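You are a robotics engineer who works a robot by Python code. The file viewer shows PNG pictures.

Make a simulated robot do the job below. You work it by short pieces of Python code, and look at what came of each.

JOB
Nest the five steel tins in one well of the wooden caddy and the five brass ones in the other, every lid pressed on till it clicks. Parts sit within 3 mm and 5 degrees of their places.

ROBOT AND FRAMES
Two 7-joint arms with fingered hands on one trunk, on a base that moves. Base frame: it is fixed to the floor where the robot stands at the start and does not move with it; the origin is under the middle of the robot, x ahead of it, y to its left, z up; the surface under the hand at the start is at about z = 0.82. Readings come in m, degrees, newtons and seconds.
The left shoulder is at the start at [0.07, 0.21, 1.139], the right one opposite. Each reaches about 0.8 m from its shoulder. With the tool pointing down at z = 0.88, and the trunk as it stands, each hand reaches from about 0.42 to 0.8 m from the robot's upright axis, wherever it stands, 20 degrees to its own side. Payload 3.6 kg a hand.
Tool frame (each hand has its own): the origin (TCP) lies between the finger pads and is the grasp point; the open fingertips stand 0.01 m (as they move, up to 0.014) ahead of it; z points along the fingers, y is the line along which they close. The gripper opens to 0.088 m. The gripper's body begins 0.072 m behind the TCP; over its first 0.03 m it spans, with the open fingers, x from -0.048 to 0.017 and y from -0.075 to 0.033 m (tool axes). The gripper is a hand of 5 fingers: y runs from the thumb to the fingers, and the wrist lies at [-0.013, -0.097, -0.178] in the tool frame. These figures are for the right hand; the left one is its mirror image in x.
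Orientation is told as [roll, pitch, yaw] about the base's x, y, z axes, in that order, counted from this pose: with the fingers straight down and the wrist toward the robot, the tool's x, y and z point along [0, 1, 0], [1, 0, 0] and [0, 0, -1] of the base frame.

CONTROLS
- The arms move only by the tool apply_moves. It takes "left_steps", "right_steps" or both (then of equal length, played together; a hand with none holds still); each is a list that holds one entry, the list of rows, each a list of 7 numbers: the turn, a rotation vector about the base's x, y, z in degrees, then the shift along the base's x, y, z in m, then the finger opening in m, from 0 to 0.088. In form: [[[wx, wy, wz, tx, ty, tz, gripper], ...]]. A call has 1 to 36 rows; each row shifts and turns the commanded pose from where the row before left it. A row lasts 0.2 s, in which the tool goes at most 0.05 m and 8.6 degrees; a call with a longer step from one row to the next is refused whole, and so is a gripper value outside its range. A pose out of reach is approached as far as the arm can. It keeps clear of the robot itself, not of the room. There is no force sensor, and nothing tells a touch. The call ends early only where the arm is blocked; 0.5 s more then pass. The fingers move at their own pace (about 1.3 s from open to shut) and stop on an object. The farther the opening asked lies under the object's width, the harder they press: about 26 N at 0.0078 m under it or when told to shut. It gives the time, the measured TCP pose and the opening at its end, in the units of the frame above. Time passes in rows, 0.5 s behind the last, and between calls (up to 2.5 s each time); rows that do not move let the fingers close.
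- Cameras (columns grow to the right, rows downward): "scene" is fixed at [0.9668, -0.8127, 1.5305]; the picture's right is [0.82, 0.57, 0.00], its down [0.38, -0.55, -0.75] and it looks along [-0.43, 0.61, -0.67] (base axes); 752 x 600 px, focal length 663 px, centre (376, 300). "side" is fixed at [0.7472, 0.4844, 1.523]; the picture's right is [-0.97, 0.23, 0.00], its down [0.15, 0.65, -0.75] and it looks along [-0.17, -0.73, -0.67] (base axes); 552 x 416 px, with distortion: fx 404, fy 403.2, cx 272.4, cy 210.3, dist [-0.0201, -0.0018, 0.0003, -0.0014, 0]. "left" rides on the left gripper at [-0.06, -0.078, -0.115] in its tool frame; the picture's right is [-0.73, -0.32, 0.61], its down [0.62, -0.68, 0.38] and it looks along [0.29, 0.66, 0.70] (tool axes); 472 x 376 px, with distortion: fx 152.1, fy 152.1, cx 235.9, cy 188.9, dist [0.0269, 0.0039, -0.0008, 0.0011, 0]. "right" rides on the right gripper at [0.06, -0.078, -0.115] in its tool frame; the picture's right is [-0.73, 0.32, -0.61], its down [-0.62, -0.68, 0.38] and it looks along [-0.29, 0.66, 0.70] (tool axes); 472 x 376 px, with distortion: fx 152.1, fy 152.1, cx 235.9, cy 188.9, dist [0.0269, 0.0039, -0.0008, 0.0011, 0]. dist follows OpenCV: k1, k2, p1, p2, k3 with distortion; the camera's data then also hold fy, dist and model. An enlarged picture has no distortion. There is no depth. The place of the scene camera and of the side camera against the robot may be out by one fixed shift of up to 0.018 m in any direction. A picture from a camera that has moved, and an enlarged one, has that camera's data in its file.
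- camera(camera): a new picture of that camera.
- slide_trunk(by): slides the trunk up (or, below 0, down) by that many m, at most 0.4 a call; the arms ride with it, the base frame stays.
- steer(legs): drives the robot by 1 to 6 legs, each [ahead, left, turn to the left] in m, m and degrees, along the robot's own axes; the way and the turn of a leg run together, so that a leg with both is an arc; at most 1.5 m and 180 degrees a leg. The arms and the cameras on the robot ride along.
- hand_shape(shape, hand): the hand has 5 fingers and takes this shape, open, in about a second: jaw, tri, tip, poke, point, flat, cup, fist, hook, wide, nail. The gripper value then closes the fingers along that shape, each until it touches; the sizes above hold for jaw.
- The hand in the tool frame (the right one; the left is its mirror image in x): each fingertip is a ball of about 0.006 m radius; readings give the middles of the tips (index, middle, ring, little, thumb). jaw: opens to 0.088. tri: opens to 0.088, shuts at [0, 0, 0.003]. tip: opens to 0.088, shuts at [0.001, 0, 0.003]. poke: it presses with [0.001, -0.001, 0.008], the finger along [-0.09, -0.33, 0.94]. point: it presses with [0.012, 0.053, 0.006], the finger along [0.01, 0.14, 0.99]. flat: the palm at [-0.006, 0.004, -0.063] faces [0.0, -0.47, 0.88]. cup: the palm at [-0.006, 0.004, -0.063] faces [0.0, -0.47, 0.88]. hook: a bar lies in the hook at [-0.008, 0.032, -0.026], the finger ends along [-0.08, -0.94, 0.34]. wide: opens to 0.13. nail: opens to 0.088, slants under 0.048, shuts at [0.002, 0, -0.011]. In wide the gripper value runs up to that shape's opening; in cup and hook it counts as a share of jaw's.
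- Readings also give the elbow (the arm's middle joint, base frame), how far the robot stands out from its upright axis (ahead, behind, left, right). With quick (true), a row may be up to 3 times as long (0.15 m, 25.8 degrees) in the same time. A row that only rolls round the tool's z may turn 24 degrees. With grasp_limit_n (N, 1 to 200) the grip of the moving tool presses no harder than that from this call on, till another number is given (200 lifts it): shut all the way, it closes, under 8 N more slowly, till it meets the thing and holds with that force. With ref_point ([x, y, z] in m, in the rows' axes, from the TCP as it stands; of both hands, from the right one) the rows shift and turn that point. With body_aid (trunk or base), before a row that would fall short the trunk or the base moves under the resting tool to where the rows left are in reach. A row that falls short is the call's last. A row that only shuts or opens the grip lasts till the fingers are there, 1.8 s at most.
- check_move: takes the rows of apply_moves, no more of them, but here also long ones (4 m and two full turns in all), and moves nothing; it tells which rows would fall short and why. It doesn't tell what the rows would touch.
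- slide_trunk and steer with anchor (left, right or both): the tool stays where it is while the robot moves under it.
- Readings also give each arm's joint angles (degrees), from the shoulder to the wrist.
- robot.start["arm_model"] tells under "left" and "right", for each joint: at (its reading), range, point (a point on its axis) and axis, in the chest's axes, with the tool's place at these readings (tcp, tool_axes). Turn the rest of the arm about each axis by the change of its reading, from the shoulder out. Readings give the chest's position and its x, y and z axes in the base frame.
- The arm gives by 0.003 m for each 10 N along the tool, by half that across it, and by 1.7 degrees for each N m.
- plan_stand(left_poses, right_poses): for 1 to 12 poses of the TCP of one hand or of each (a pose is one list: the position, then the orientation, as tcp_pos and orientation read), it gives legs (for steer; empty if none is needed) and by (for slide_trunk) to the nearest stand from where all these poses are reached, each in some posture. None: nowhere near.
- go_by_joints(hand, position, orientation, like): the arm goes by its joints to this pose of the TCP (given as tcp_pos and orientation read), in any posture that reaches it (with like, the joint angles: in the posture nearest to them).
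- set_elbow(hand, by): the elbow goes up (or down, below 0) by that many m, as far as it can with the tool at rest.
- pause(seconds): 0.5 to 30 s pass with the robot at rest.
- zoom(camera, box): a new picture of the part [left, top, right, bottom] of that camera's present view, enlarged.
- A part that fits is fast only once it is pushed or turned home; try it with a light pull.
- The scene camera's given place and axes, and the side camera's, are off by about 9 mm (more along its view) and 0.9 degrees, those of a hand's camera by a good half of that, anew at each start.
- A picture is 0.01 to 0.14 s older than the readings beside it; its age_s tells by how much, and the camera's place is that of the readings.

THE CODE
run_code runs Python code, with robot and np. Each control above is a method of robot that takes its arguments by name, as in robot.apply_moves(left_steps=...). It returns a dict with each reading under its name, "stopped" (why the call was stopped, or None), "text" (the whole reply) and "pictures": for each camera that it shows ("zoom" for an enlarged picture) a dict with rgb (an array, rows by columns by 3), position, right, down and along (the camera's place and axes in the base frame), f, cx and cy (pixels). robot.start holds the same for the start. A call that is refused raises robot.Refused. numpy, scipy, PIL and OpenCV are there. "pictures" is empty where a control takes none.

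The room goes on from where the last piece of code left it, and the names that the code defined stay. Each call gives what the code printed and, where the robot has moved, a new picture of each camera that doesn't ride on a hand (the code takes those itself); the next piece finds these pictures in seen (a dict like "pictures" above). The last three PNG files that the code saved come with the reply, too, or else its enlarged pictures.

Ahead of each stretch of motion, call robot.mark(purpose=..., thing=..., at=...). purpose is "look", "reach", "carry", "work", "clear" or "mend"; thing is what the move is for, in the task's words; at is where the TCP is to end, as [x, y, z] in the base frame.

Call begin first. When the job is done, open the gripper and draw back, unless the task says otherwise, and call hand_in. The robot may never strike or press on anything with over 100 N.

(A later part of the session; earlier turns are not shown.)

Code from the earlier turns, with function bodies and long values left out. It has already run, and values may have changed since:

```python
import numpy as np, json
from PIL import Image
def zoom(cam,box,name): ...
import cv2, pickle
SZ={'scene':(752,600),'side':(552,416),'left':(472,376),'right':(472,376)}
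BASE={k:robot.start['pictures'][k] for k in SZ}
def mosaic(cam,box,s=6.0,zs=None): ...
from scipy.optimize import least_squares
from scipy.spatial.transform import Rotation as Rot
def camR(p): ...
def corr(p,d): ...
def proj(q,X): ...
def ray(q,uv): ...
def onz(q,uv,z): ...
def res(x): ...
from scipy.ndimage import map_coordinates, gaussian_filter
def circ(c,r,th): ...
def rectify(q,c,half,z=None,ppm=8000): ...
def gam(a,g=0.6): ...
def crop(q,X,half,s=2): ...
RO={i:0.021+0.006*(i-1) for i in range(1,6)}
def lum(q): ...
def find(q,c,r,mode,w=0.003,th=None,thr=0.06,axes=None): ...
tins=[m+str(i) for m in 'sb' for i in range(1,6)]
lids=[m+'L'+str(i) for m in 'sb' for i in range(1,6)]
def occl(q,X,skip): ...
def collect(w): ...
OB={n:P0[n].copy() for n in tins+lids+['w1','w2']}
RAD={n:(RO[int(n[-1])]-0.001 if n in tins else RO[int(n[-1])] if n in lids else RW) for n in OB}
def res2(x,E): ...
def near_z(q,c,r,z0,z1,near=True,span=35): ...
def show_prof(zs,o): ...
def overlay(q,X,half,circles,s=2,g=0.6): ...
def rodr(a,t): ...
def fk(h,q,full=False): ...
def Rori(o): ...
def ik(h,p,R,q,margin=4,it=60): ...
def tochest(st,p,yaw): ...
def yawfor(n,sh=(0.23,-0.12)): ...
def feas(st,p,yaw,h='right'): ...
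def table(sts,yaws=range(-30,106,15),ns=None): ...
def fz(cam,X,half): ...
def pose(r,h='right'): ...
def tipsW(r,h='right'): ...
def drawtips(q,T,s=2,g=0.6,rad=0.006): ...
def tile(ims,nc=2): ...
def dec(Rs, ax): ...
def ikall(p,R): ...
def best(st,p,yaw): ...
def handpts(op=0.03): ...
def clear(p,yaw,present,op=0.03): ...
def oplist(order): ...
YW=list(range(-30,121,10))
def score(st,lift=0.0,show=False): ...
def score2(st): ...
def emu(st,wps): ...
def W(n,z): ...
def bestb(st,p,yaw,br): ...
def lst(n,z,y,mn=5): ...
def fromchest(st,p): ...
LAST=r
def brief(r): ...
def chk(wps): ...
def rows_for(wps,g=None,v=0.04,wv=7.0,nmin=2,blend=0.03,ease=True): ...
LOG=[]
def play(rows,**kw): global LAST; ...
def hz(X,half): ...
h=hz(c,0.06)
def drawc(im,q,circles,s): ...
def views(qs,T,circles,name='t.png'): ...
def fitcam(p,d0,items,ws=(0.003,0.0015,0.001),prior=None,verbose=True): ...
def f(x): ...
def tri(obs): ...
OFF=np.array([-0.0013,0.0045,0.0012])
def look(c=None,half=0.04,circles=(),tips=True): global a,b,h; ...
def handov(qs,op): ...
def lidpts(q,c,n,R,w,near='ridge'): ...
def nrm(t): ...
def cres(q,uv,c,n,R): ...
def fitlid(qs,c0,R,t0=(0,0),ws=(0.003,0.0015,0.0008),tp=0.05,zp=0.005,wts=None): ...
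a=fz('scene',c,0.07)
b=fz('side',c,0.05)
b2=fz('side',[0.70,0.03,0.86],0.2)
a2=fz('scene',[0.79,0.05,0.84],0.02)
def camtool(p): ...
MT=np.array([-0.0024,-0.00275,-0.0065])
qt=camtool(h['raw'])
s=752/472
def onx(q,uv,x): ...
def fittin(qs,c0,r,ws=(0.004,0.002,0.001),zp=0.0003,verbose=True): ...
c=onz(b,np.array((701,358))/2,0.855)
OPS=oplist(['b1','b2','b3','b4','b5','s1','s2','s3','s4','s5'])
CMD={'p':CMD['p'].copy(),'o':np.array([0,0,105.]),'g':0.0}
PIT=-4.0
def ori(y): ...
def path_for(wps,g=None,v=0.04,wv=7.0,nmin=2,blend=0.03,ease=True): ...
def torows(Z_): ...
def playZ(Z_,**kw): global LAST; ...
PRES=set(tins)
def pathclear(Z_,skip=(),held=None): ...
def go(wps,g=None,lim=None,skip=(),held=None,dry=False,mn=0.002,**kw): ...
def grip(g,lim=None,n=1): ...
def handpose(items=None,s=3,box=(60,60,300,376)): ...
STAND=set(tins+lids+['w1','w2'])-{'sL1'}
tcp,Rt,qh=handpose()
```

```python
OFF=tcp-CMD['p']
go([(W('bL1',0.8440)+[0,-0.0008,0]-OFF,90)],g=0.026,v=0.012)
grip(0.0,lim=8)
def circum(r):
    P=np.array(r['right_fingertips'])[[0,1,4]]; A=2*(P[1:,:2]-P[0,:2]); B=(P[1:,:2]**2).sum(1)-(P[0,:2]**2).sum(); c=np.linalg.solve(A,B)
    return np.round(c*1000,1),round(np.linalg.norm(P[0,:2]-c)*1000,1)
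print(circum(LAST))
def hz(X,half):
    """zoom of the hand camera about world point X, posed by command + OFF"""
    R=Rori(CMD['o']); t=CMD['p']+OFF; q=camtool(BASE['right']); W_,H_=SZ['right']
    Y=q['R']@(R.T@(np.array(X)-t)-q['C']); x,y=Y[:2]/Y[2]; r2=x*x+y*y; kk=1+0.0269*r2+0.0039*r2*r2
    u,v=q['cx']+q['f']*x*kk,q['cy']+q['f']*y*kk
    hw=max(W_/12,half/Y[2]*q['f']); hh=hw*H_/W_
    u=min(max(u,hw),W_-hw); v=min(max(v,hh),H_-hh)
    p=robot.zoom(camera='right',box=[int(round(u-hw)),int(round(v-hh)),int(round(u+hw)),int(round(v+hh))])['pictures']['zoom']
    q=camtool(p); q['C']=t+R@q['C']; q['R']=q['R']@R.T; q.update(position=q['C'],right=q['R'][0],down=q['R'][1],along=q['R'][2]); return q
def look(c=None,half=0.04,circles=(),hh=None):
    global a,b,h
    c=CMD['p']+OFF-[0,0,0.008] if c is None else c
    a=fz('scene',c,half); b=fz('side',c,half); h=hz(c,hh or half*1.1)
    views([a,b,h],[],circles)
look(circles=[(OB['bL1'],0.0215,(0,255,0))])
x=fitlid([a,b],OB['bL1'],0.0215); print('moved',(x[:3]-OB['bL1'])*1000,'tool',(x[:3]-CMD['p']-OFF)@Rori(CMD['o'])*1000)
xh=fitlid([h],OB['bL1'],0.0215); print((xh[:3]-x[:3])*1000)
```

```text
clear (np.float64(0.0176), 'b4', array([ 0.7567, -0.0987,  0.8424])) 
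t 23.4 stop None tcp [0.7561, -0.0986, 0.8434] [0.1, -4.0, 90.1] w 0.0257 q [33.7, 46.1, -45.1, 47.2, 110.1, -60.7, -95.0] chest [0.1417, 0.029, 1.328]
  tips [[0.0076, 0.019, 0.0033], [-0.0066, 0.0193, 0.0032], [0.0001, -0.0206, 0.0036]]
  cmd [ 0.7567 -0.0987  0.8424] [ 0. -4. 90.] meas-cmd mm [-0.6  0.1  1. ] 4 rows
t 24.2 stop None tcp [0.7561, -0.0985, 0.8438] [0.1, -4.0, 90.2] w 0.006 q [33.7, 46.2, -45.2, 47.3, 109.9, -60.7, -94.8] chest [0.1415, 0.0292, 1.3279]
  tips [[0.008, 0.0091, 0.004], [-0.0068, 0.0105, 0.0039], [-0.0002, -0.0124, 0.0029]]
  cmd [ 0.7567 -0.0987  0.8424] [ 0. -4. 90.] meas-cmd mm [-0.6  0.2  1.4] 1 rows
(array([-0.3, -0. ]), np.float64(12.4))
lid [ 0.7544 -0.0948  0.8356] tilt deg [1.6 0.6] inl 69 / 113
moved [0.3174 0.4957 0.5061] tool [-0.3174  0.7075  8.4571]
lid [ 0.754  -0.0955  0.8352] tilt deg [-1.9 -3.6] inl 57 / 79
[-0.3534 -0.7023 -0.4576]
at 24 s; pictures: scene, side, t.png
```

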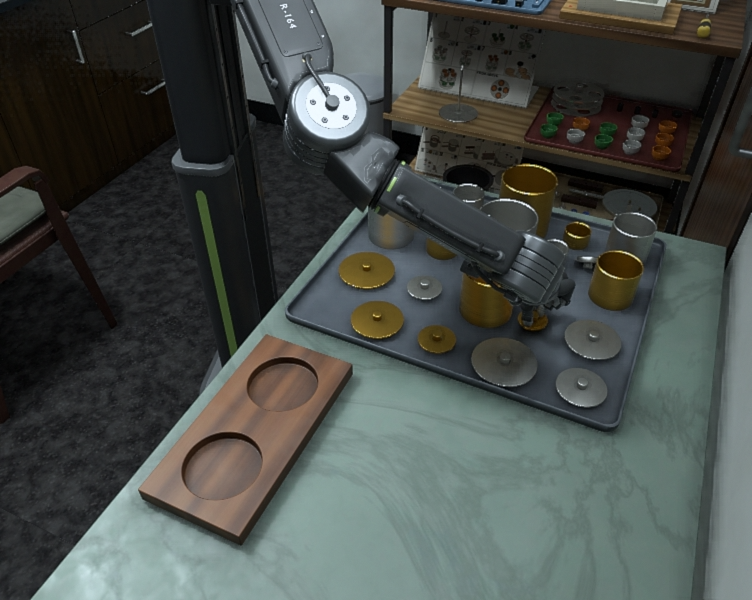

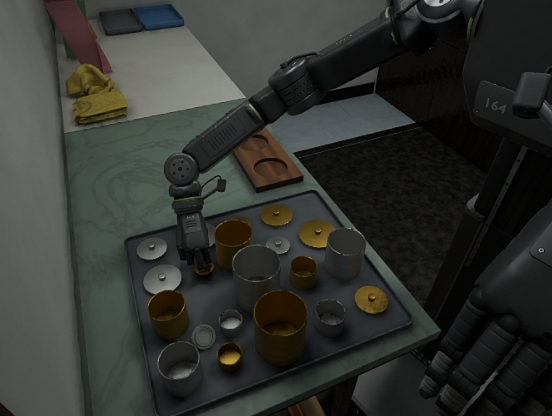

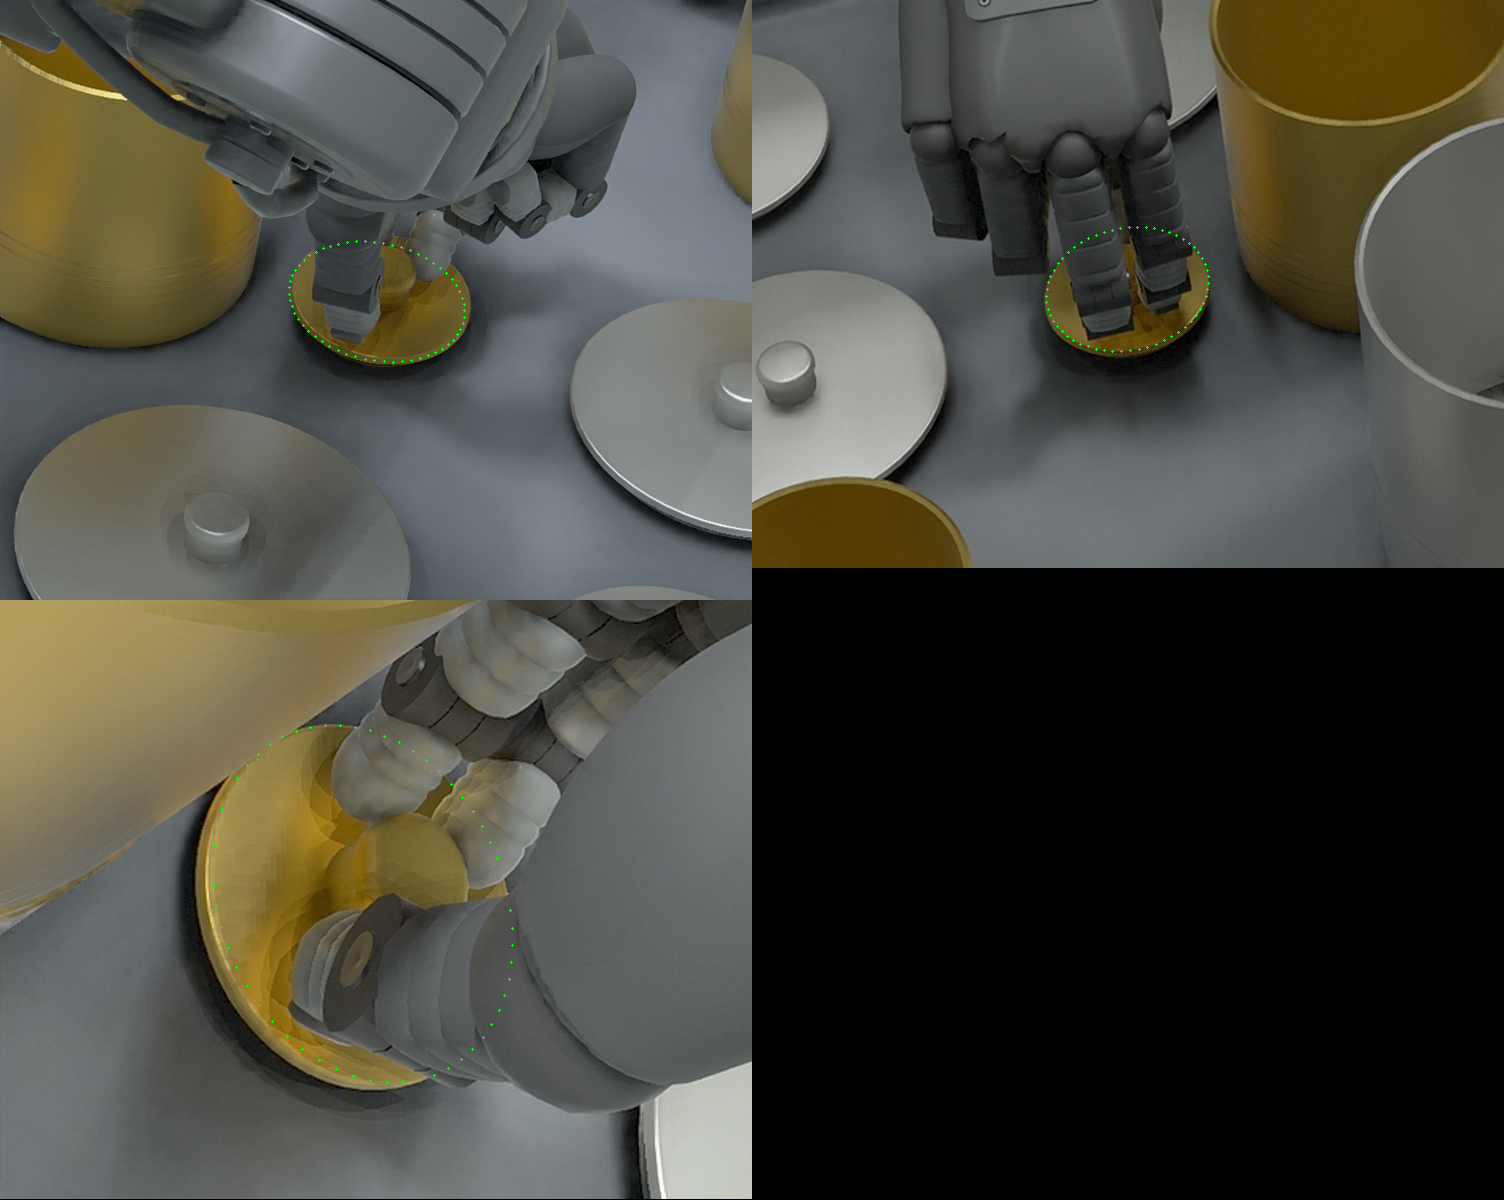

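```python
robot.mark(purpose='carry',thing='smallest brass lid onto its tin',at=[float(v) for v in W('b1',0.866)])
PRES.discard('x')
go([(CMD['p']+[0,0,0.016],90)],v=0.008)
print(circum(LAST))
c0=CMD['p']+OFF+[0.0003,0.0013,-0.0085]
look(circles=[(c0,0.0215,(0,255,0))])
x=fitlid([a,b,h],c0,0.0215); print('tool',(x[:3]-CMD['p']-OFF)@Rori(CMD['o'])*1000)
xh=fitlid([h],x[:3],0.0215); print((xh[:3]-x[:3])*1000)
r=robot.pause(seconds=2); brief(r); print(circum(r))
```

```text
clear (np.float64(0.0176), 'b4', array([ 0.7567, -0.0987,  0.8424])) 
t 25.7 stop None tcp [0.7575, -0.0998, 0.8572] [0.1, -4.1, 90.2] w 0.0064 q [33.2, 48.3, -44.9, 50.9, 109.8, -60.7, -92.4] chest [0.1422, 0.029, 1.3279]
  tips [[0.0081, 0.0088, 0.0028], [-0.0076, 0.0096, 0.0029], [-0.0005, -0.011, 0.0033]]
  cmd [ 0.7567 -0.0987  0.8584] [ 0. -4. 90.] meas-cmd mm [ 0.8 -1.1 -1.2] 5 rows
(array([-0.2,  0.6]), np.float64(11.6))
lid [ 0.7552 -0.0945  0.8493] tilt deg [-0.2 -4.9] inl 103 / 206
tool [-1.1923  0.784  10.7635]
lid [ 0.7543 -0.0955  0.851 ] tilt deg [-1.3 -1.3] inl 50 / 80
[-0.9127 -1.0215  1.6685]
t 27.7 stop None tcp [0.7576, -0.0997, 0.8572] [0.1, -4.1, 90.2] w 0.0063 q [33.3, 48.2, -44.8, 50.9, 109.8, -60.8, -92.5] chest [0.1422, 0.029, 1.3279]
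  tips [[0.0081, 0.0088, 0.0028], [-0.0076, 0.0096, 0.0029], [-0.0005, -0.011, 0.0033]]
(array([-0.2,  0.6]), np.float64(11.6))
at 28 s; pictures: scene, side, t.png
```

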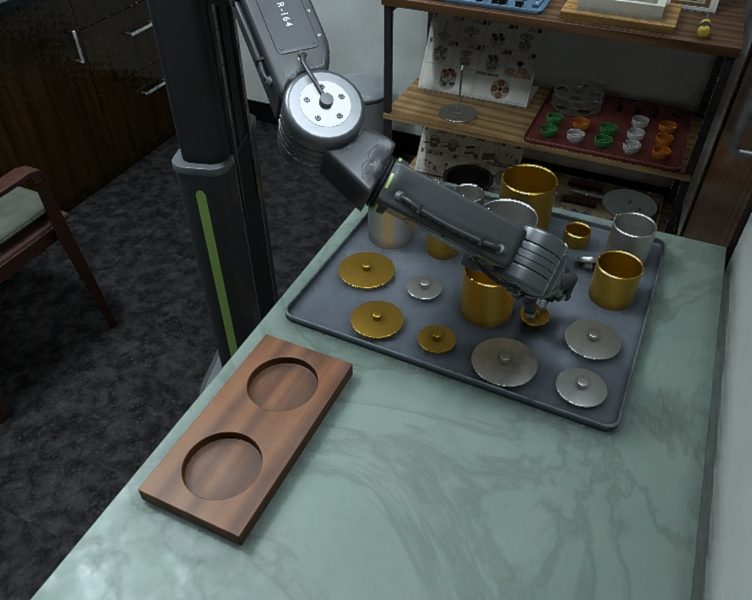

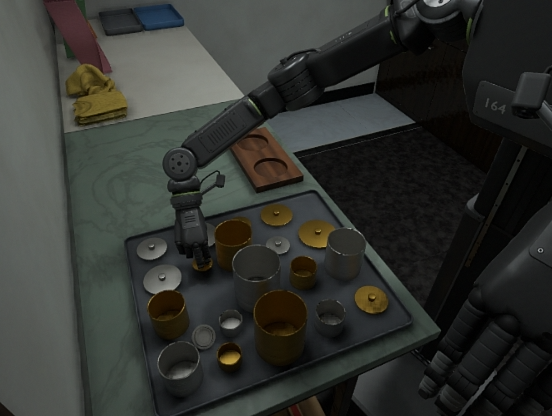

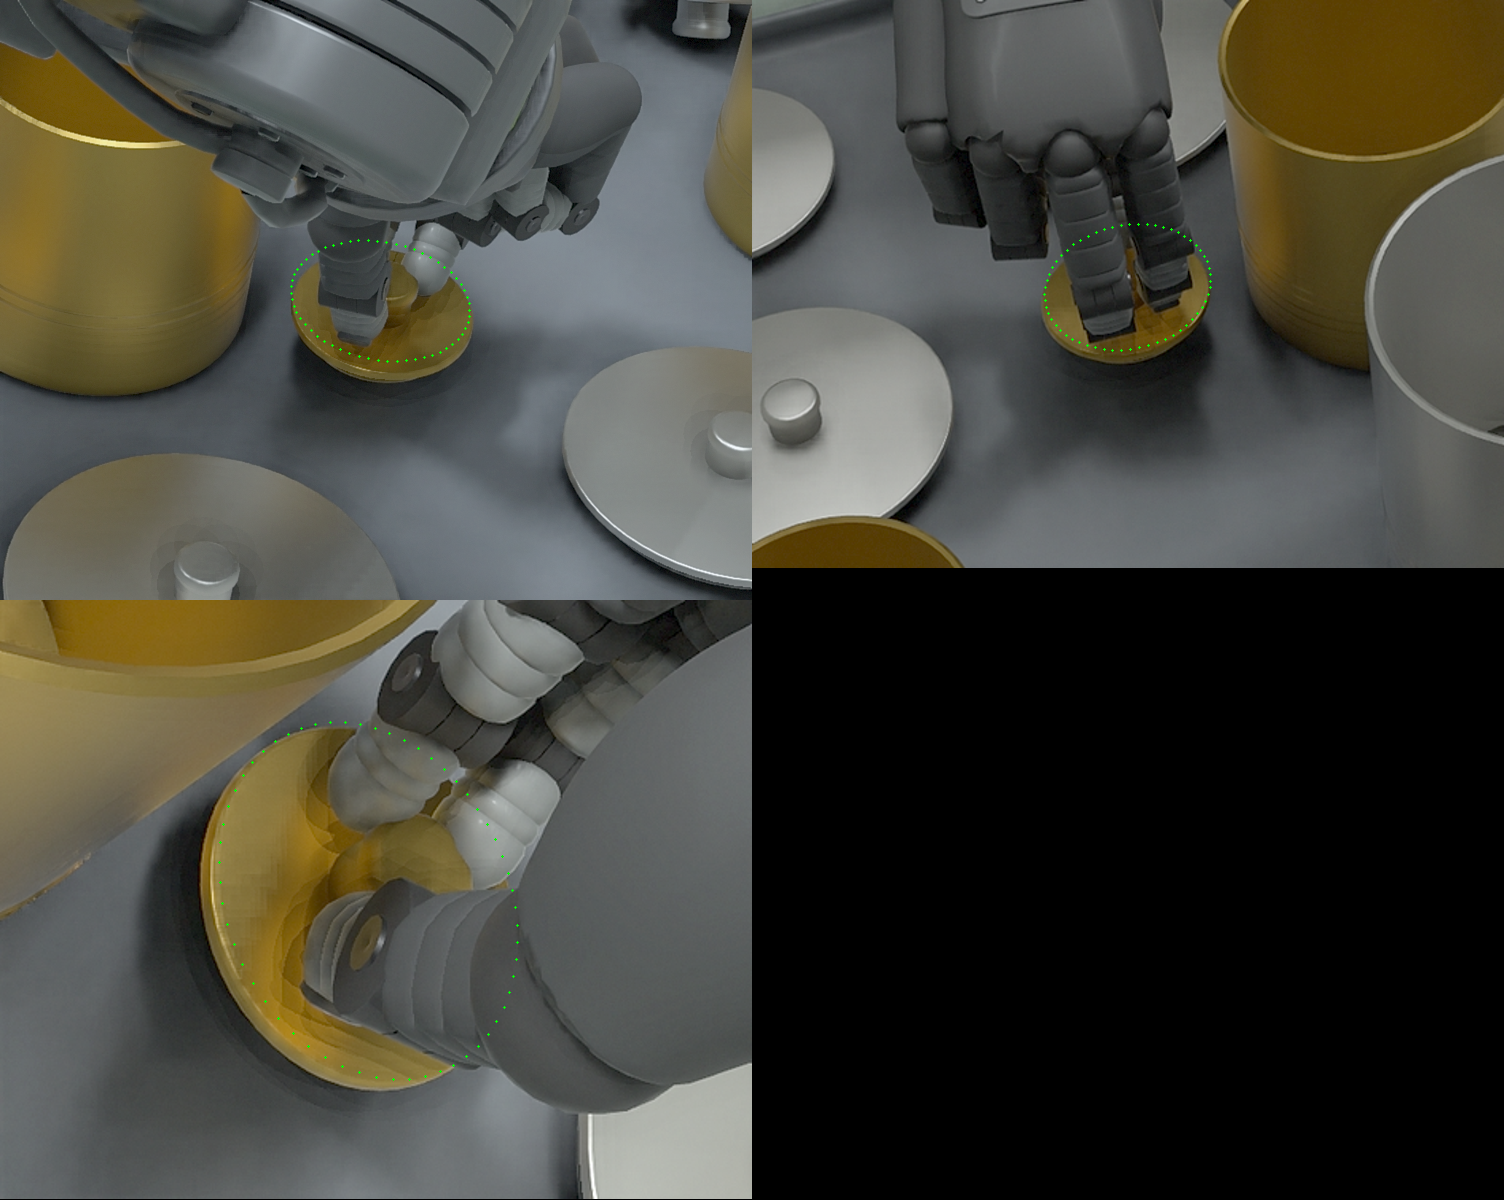

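```python
from scipy.optimize import minimize
def axes(n):
    ex=np.cross([0,1,0],n); ex/=np.linalg.norm(ex); return ex,np.cross(n,ex)
TH_=0.0022
def contours(q,x,R,N=60):
    c=x[:3]; n=nrm(x[3:]); ex,ey=axes(n); d=q['C']-c; a0=np.arctan2(d@ey,d@ex); out=[]
    for a1,sp,dz,dr in [(np.pi,95,0,0),(0,85,-TH_,-0.0001)]:
        th=a0+a1+np.radians(np.linspace(-sp,sp,N)); u=np.cos(th)[:,None]*ex+np.sin(th)[:,None]*ey
        out.append((c+dz*n+(R+dr)*u,u))
    return out
def gradim(q,sig):
    k=('G',round(sig,2))
    if k not in q:
        L=np.log(q['rgb'].astype(np.float32)+15); L=cv2.GaussianBlur(L,(0,0),sig)
        q[k]=(np.gradient(L,axis=1)*sig*2.5,np.gradient(L,axis=0)*sig*2.5)
    return q[k]
def edgescore(q,x,R,sig_m):
    ppm=q['f']/np.linalg.norm(x[:3]-q['C']); sig=max(0.7,round(sig_m*ppm*2)/2); gx,gy=gradim(q,sig); s=0
    for X,u in contours(q,x,R):
        uv=proj(q,X); t=np.gradient(uv,axis=0); t/=np.linalg.norm(t,axis=1,keepdims=True)
        mx,my=(uv[:,0]-.5).astype(np.float32)[None],(uv[:,1]-.5).astype(np.float32)[None]
        ax_=np.stack([map_coordinates(gx[...,k],[my[0],mx[0]],order=1) for k in (0,2)],1); ay_=np.stack([map_coordinates(gy[...,k],[my[0],mx[0]],order=1) for k in (0,2)],1)
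        gn=np.linalg.norm(ax_*t[:,1:2]-ay_*t[:,0:1],axis=1); gt=np.linalg.norm(ax_*t[:,0:1]+ay_*t[:,1:2],axis=1)
        s+=np.tanh(np.maximum(gn-1.5*gt,0)/0.3).mean()
    return s/2
def fitlid2(qs,c0,R,t0=(0,0),sp=0.002,st=0.04,n=10,fix=None):
    rng=np.random.default_rng(0); x0=np.r_[c0,t0]; sc=np.array([.001]*3+[.001/R]*2); res_=[]
    def f(z,sg):
        x=x0+z*sc
        return -sum(edgescore(q,x,R,sg) for q in qs)/len(qs)+0.002*(((x-x0)/([sp]*3+[st]*2))**2).sum()
    for k in range(n):
        z=(rng.normal(size=5)*([sp]*3+[st]*2)/sc)*(k>0)*0.7
        for sg,stp in ((0.0006,1.0),(0.00025,0.4)):
            s=minimize(f,z,args=(sg,),method='Nelder-Mead',options=dict(initial_simplex=np.vstack([z,z+stp*np.eye(5)]),xatol=0.03,fatol=1e-3,maxfev=250)); z=s.x
        res_.append((s.fun,x0+z*sc))
    res_.sort(key=lambda r:r[0]); x=res_[0][1]
    print('lid',x[:3],'tilt deg',np.round(np.degrees(x[3:]),1),'scores',[round(edgescore(q,x,R,0.00025),2) for q in qs],'runner-up d mm',[np.round(np.linalg.norm(r[1][:3]-x[:3])*1000,1) for r in res_[1:4]])
    return x
def showlid(qs,x,R,extra=(),name='t.png',size=600,half=None):
    ims=[]
    for q in qs:
        ppm=q['f']/np.linalg.norm(x[:3]-q['C']); hf=int((half or R*1.55)*ppm*(1.1 if q is qs[-1] else 1)); s=size/(2*hf); u,v=proj(q,x[:3]-[0,0,0.004]).astype(int)
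        im=gam(np.array(Image.fromarray(q['rgb']).crop((u-hf,v-hf,u+hf,v+hf)).resize((size,size),Image.BICUBIC)),0.55)
        for X,_ in contours(q,x,R,25):
            for p in (proj(q,X)-[u-hf,v-hf])*s: cv2.circle(im,(int(p[0]),int(p[1])),1,(255,0,0),-1)
        for c,r in extra:
            for p in (proj(q,circ(c,r,np.linspace(0,2*np.pi,50)))-[u-hf,v-hf])*s: cv2.circle(im,(int(p[0]),int(p[1])),1,(0,255,0),-1)
        ims.append(im)
    Image.fromarray(tile(ims,len(ims))).save(name)
h_old=h; look(half=0.02,hh=0.044)
xo=fitlid2([h_old],c0,0.0215); xn=fitlid2([h],c0,0.0215)
x=fitlid2([a,b],c0-[0,0,0.002],0.0215)
tcp,Rt,qh=handpose(STAND-{'bL1'}); OFF=tcp-CMD['p']; h=hz(x[:3],0.044)
x=fitlid2([a,b,h],x[:3],0.0215,t0=x[3:]); print('tool',(x[:3]-tcp)@Rt*1000)
showlid([a,b,h],x,0.0215)
```

```text
lid [ 0.7537 -0.0962  0.8511] tilt deg [2.4 1.4] scores [np.float64(0.61)] runner-up d mm [np.float64(0.2), np.float64(0.2), np.float64(0.2)]
lid [ 0.7538 -0.0962  0.851 ] tilt deg [2.3 1.3] scores [np.float64(0.6)] runner-up d mm [np.float64(0.3), np.float64(0.8), np.float64(0.8)]
lid [ 0.7558 -0.0948  0.8481] tilt deg [-0.8 -1.8] scores [np.float64(0.68), np.float64(0.64)] runner-up d mm [np.float64(0.0), np.float64(0.0), np.float64(0.0)]
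fit [ 0.1562 -0.1624 -0.0948] [-0.7508  0.932   1.2503] n 400 med 0.4814918701393224
true tcp [ 0.755  -0.0962  0.8584] -cmd mm [-1.7  2.5  0.1] -reading [-2.5  3.6  1.2]
lid [ 0.7557 -0.0947  0.848 ] tilt deg [-1.1 -1.9] scores [np.float64(0.68), np.float64(0.63), np.float64(0.57)] runner-up d mm [np.float64(0.0), np.float64(0.0), np.float64(0.0)]
tool [-0.7518  0.699  10.498 ]
at 28 s; pictures: hp.png, t.png
```

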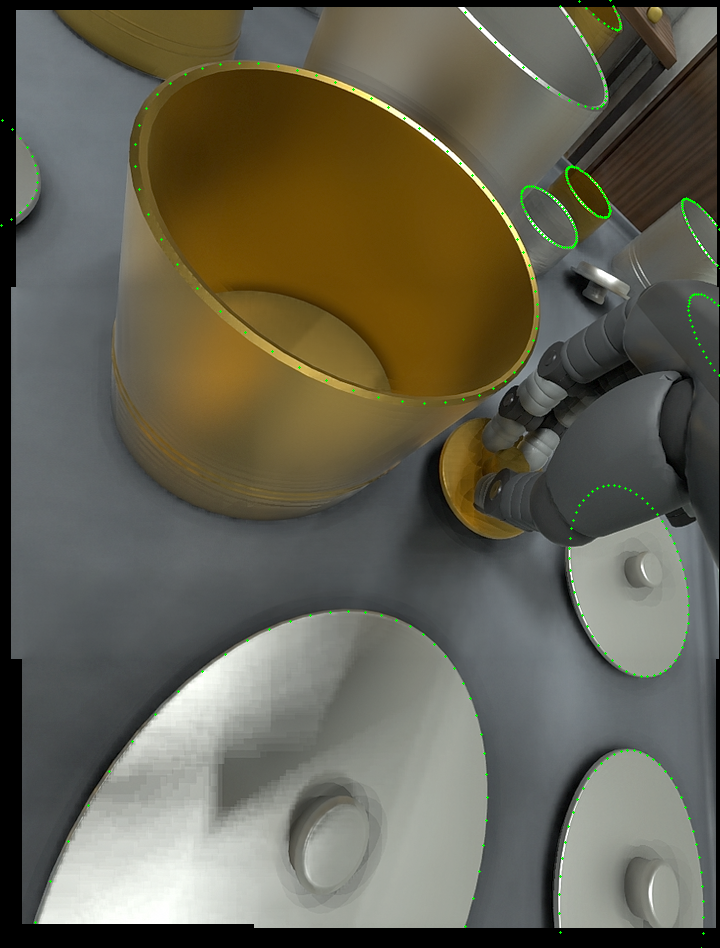

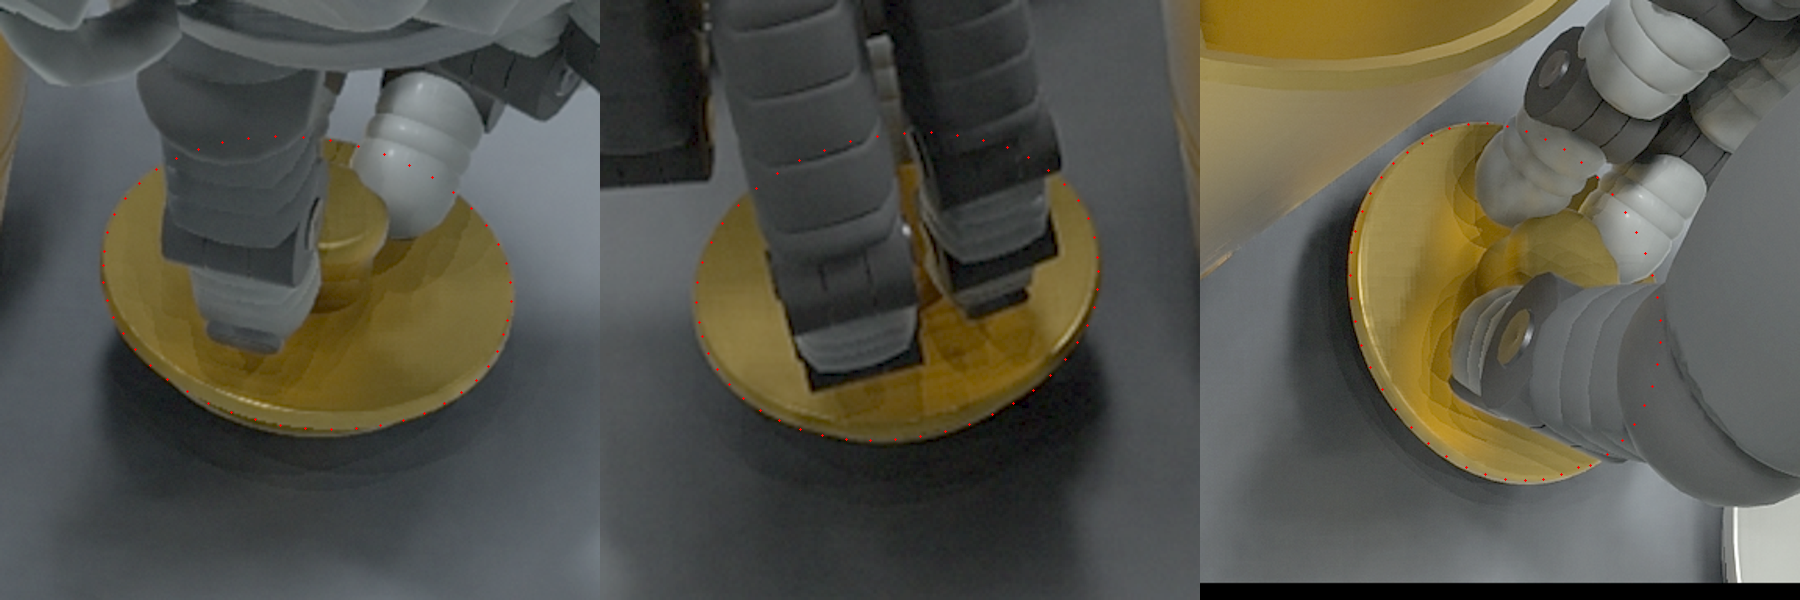

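```python
HELD={}
def sethold(x):
    R=Rori(CMD['o']); HELD['c']=R.T@(x[:3]-CMD['p']-OFF); HELD['n']=R.T@nrm(x[3:])
def cmd_for(c,yaw,level=True):
    """command that puts the held lid's top centre at c, level"""
    if level:
        f=lambda v:(Rori([v[0],v[1],yaw])@HELD['n'])[:2]
        v=least_squares(f,[0.,0.]).x
    else: v=CMD['o'][:2]
    o=np.r_[v,yaw]; return np.array(c)-Rori(o)@HELD['c']-OFF,o
def lidnow():
    R=Rori(CMD['o']); n=R@HELD['n']; return np.r_[CMD['p']+OFF+R@HELD['c'],n[:2]/n[2]]
def measure(R,tin=None,skip=(),sp=0.002,usehand=True):
    global OFF,a,b,h
    x0=lidnow()
    if usehand:
        tcp,Rt,qh=handpose(STAND-set(skip)); OFF=tcp-CMD['p']; x0=lidnow()
    a=fz('scene',x0[:3]-[0,0,.005],R*1.3); b=fz('side',x0[:3]-[0,0,.005],R*1.3); h=hz(x0[:3]-[0,0,.005],R*1.2+0.025)
    x=fitlid2([a,b,h] if usehand else [a,b],x0[:3],R,t0=x0[3:],sp=sp,st=0.03,n=6); old=HELD['c'].copy(); sethold(x)
    print('lid in tool mm',np.round(HELD['c']*1000,1),'change',np.round((HELD['c']-old)*1000,1))
    if tin: print('lid - tin mm',np.round((x[:3]-OB[tin])*1000,1))
    showlid([a,b,h],x,R,[(OB[tin],RAD[tin])] if tin else [],half=R*1.15+0.014)
    return x
sethold(x); STAND.discard('bL1')
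p,o=cmd_for(OB['b1']+[0,0,0.0125],100); print(p,o)
go([(np.r_[CMD['p'][:2],0.905],90),(np.r_[p[:2],0.905],o),(p,o)],blend=[0.03,0.02],skip=['b1'],held=(0.0215,0.019),v=0.03)
print(circum(LAST))
x=measure(0.0215,'b1',skip=['b1'])
```

```text
[0.7347 0.1255 0.8779] [  1.0824  -2.1079 100.    ]
clear (np.float64(0.0178), 's3', array([0.7347, 0.1255, 0.8779])) (np.float64(0.0116), 'b4', array([ 0.7567, -0.0984,  0.8815]))
t 31.0 stop None tcp [0.7337, 0.1266, 0.8757] [1.3, -2.1, 100.0] w 0.0056 q [48.5, 26.5, -57.4, 49.0, 94.9, -58.6, -74.2] chest [0.1438, 0.0285, 1.3253]
  tips [[0.0081, 0.007, 0.0032], [-0.0081, 0.0114, 0.0034], [0.0008, -0.0095, 0.0026]]
  cmd [0.7347 0.1255 0.8779] [  1.0824  -2.1079 100.    ] meas-cmd mm [-1.   1.1 -2.2] 12 rows
(array([-2.1,  1.6]), np.float64(11.5))
fit [-0.1046  0.0345 -0.1249] [ 0.0675 -0.2687  0.1968] n 187 med 0.7788991083772516
true tcp [0.7326 0.1284 0.878 ] -cmd mm [-2.1  2.9  0.1] -reading [-1.1  1.8  2.3]
lid [0.7325 0.1298 0.8676] tilt deg [1.6 1.6] scores [np.float64(0.64), np.float64(0.46), np.float64(0.51)] runner-up d mm [np.float64(0.0), np.float64(0.0), np.float64(0.0)]
lid in tool mm [-0.4  1.  10.4] change [ 0.4  0.3 -0. ]
lid - tin mm [-0.8  0.6 12.6]
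at 31 s; pictures: scene, side, hp.png, t.png
```

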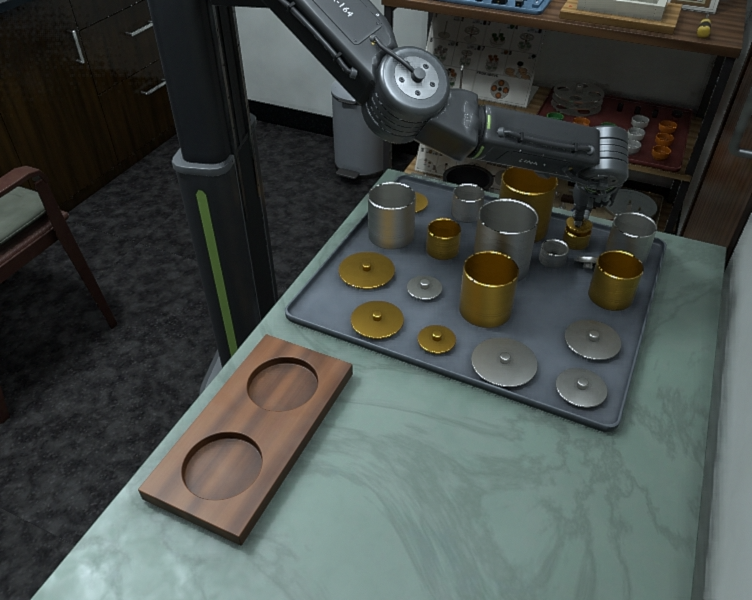

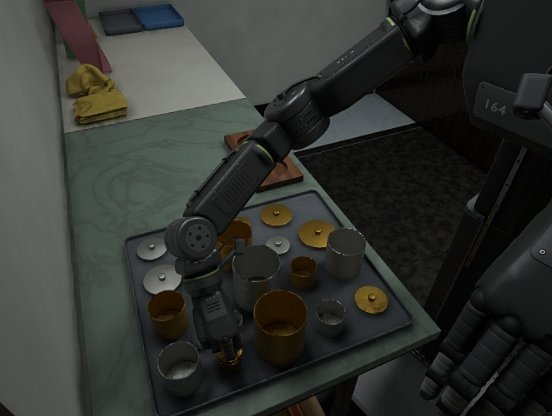

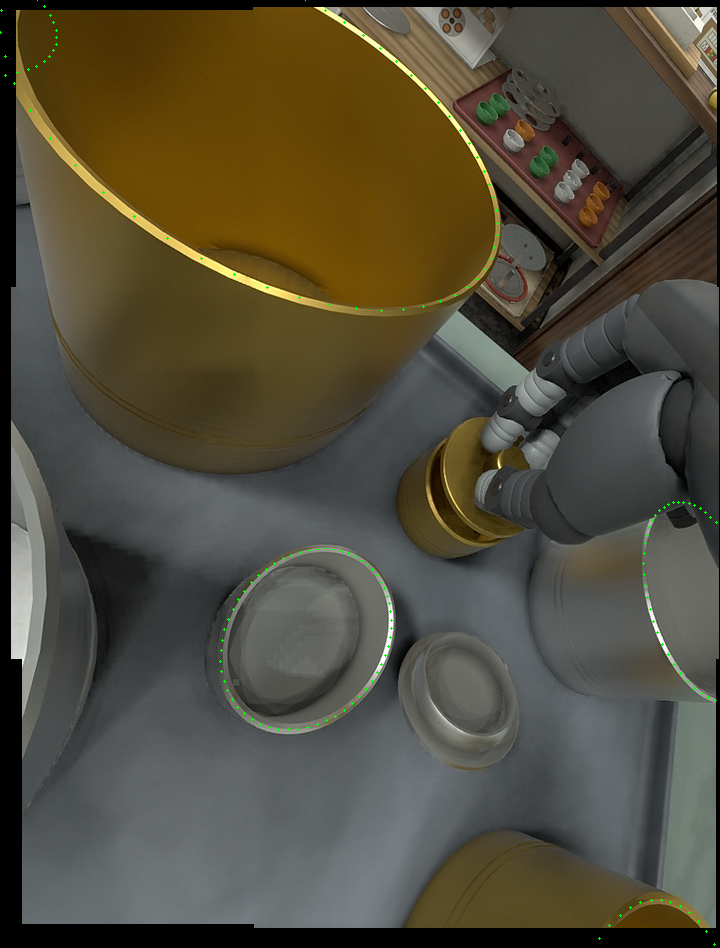

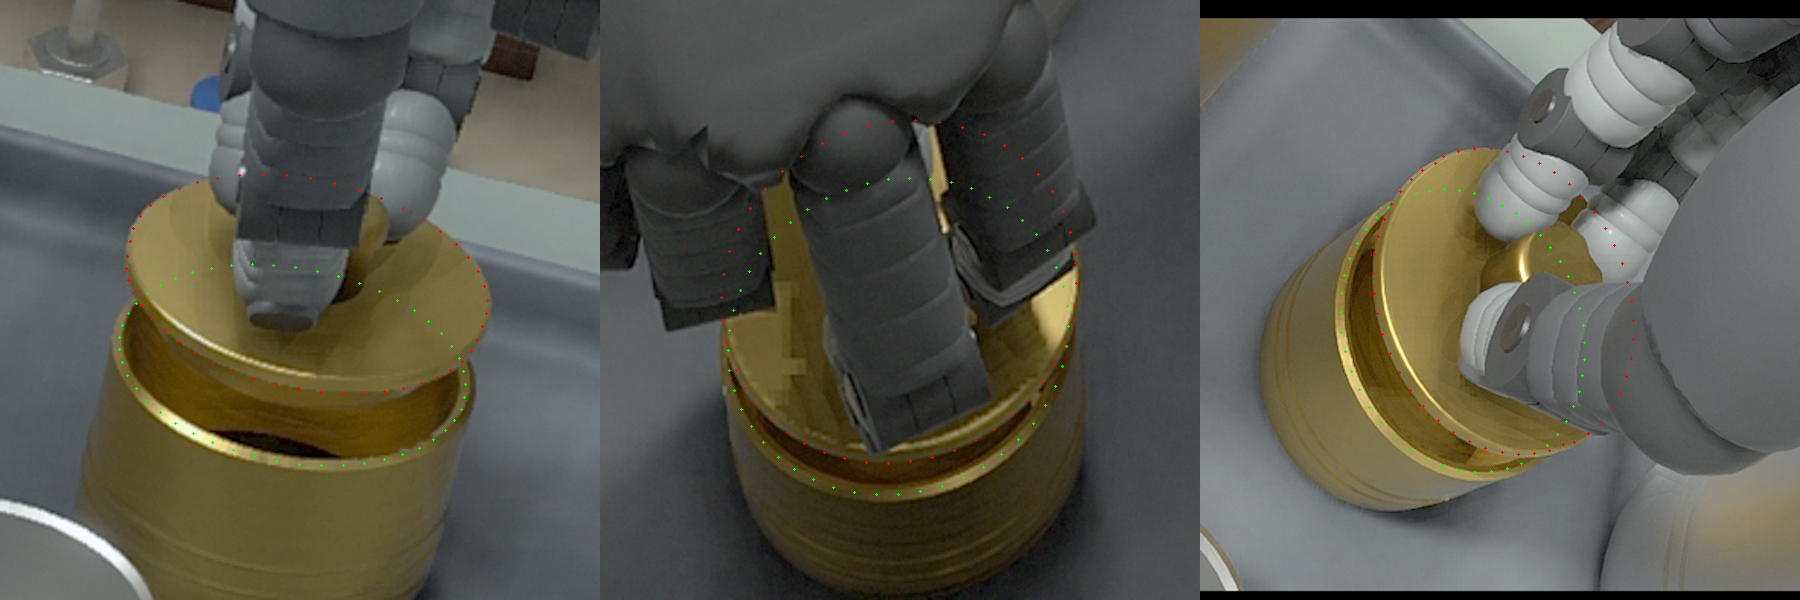

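```python
SEAT=0.0028
p,o=cmd_for(OB['b1']+[0,0,SEAT],100,level=False); PSEAT=p.copy()
robot.mark(purpose='work',thing='press the smallest brass lid on',at=[float(v) for v in p])
Z1=path_for([(p+[0,0,0.006],o),(p-[0,0,0.005],o)],v=0.003,blend=0.002)
playZ(np.vstack([Z1,Z1[-1:]]))
print(circum(LAST))
def seatcheck(tin,R):
    global a,b,h
    c=OB[tin]+[0,0,SEAT]; a=fz('scene',c,R*1.3); b=fz('side',c,R*1.3); h=hz(c,R*1.2+0.025)
    x=fitlid2([a,b],c,R,sp=0.0015,st=0.025,n=5); print('lid - tin mm',np.round((x[:3]-OB[tin])*1000,1))
    showlid([a,b,h],x,R,[],half=R*1.15+0.014); return x
x=seatcheck('b1',0.0215)
```

```text
t 32.7 stop None tcp [0.7348, 0.1252, 0.8667] [1.3, -2.2, 100.0] w 0.0056 q [48.5, 24.5, -56.7, 44.3, 95.5, -58.6, -77.7] chest [0.1413, 0.0278, 1.3252]
  tips [[0.0081, 0.007, 0.0032], [-0.0082, 0.0094, 0.0029], [0.0008, -0.0095, 0.0026]]
  cmd [0.7356 0.1248 0.8631] [  1.0824  -2.1079 100.    ] meas-cmd mm [-0.8  0.4  3.6] 8 rows
(array([-1.1,  1.2]), np.float64(10.9))
lid [0.734  0.1294 0.8582] tilt deg [-0.4  2. ] scores [np.float64(0.58), np.float64(0.46)] runner-up d mm [np.float64(0.1), np.float64(0.1), np.float64(0.2)]
lid - tin mm [0.7 0.3 3.2]
at 33 s; pictures: scene, side, t.png
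```

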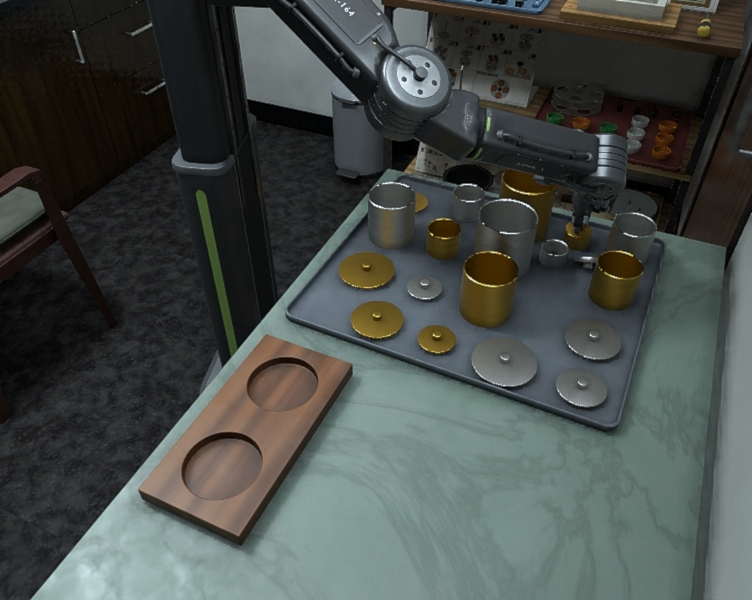

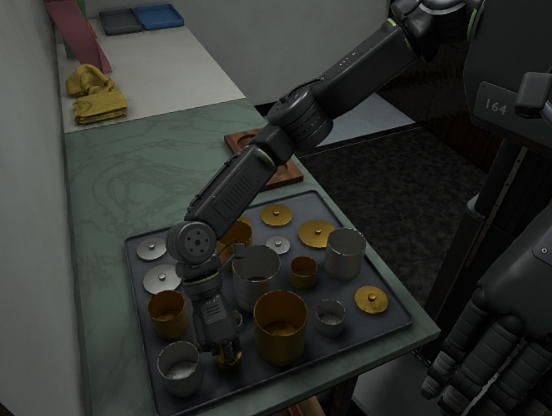

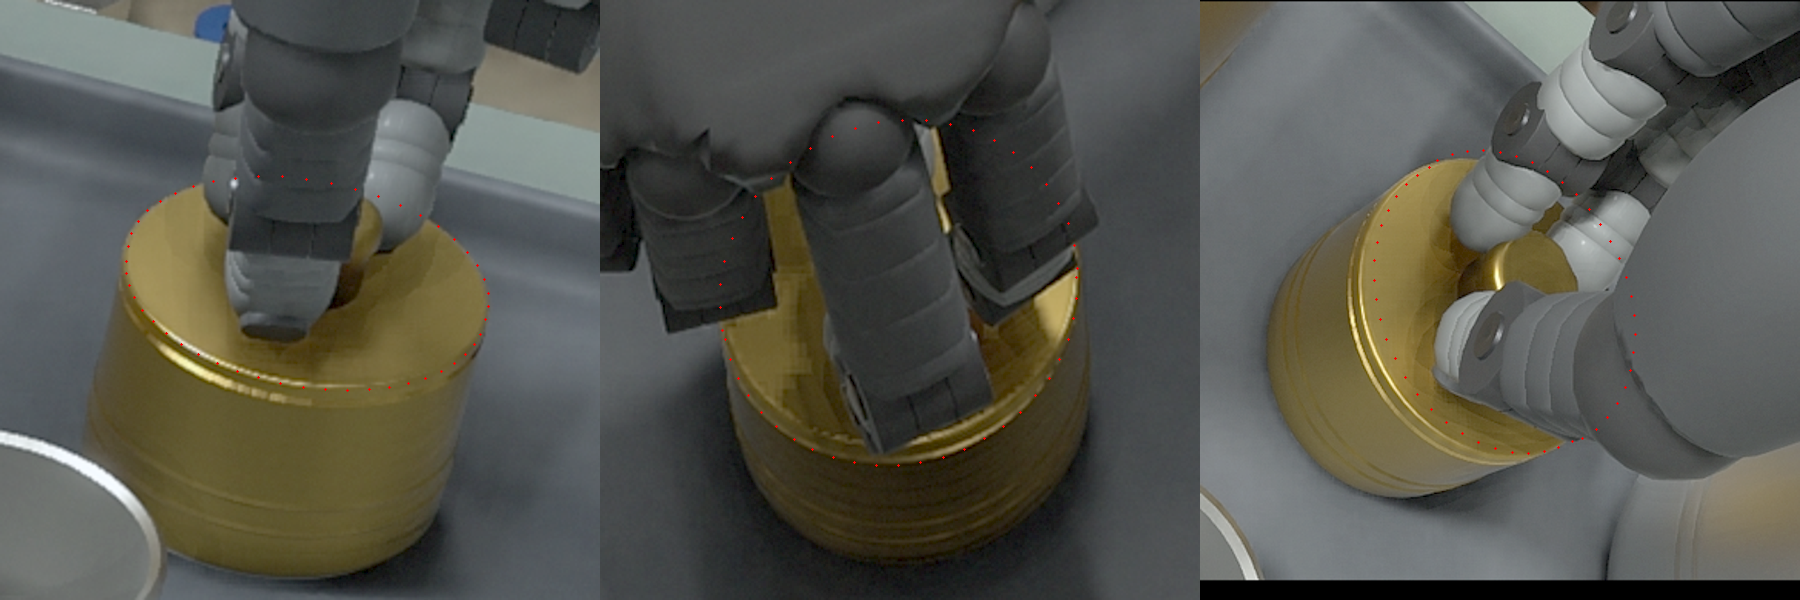

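```python
robot.mark(purpose='work',thing='light pull on the smallest brass lid',at=[float(v) for v in PSEAT+[0,0,0.008]])
playZ(path_for([(PSEAT+[0,0,0.008],CMD['o'])],v=0.005))
x=measure(0.0215,'b1',skip=['b1'])
```

```text
t 34.1 stop None tcp [0.7352, 0.1247, 0.8754] [1.3, -2.1, 100.0] w 0.0054 q [48.4, 26.1, -56.8, 47.9, 94.8, -58.9, -75.1] chest [0.1435, 0.0286, 1.3259]
  tips [[0.0081, 0.007, 0.0032], [-0.0083, 0.0115, 0.0027], [0.0008, -0.0095, 0.0026]]
  cmd [0.7356 0.1248 0.8761] [  1.0824  -2.1079 100.    ] meas-cmd mm [-0.4 -0.1 -0.7] 5 rows
fit [-0.0898  0.0271 -0.1341] [ 0.4559  1.2051 -0.7161] n 186 med 0.8345325934370595
true tcp [0.7342 0.1269 0.8765] -cmd mm [-1.3  2.1  0.3] -reading [-1.   2.2  1.1]
lid [0.7342 0.1281 0.8662] tilt deg [1.  0.8] scores [np.float64(0.64), np.float64(0.46), np.float64(0.53)] runner-up d mm [np.float64(0.1), np.float64(0.0), np.float64(1.0)]
lid in tool mm [-0.4  0.8 10.3] change [ 0.  -0.2 -0.1]
lid - tin mm [ 0.8 -1.1 11.2]
at 34 s; pictures: scene, side, hp.png, t.png
```

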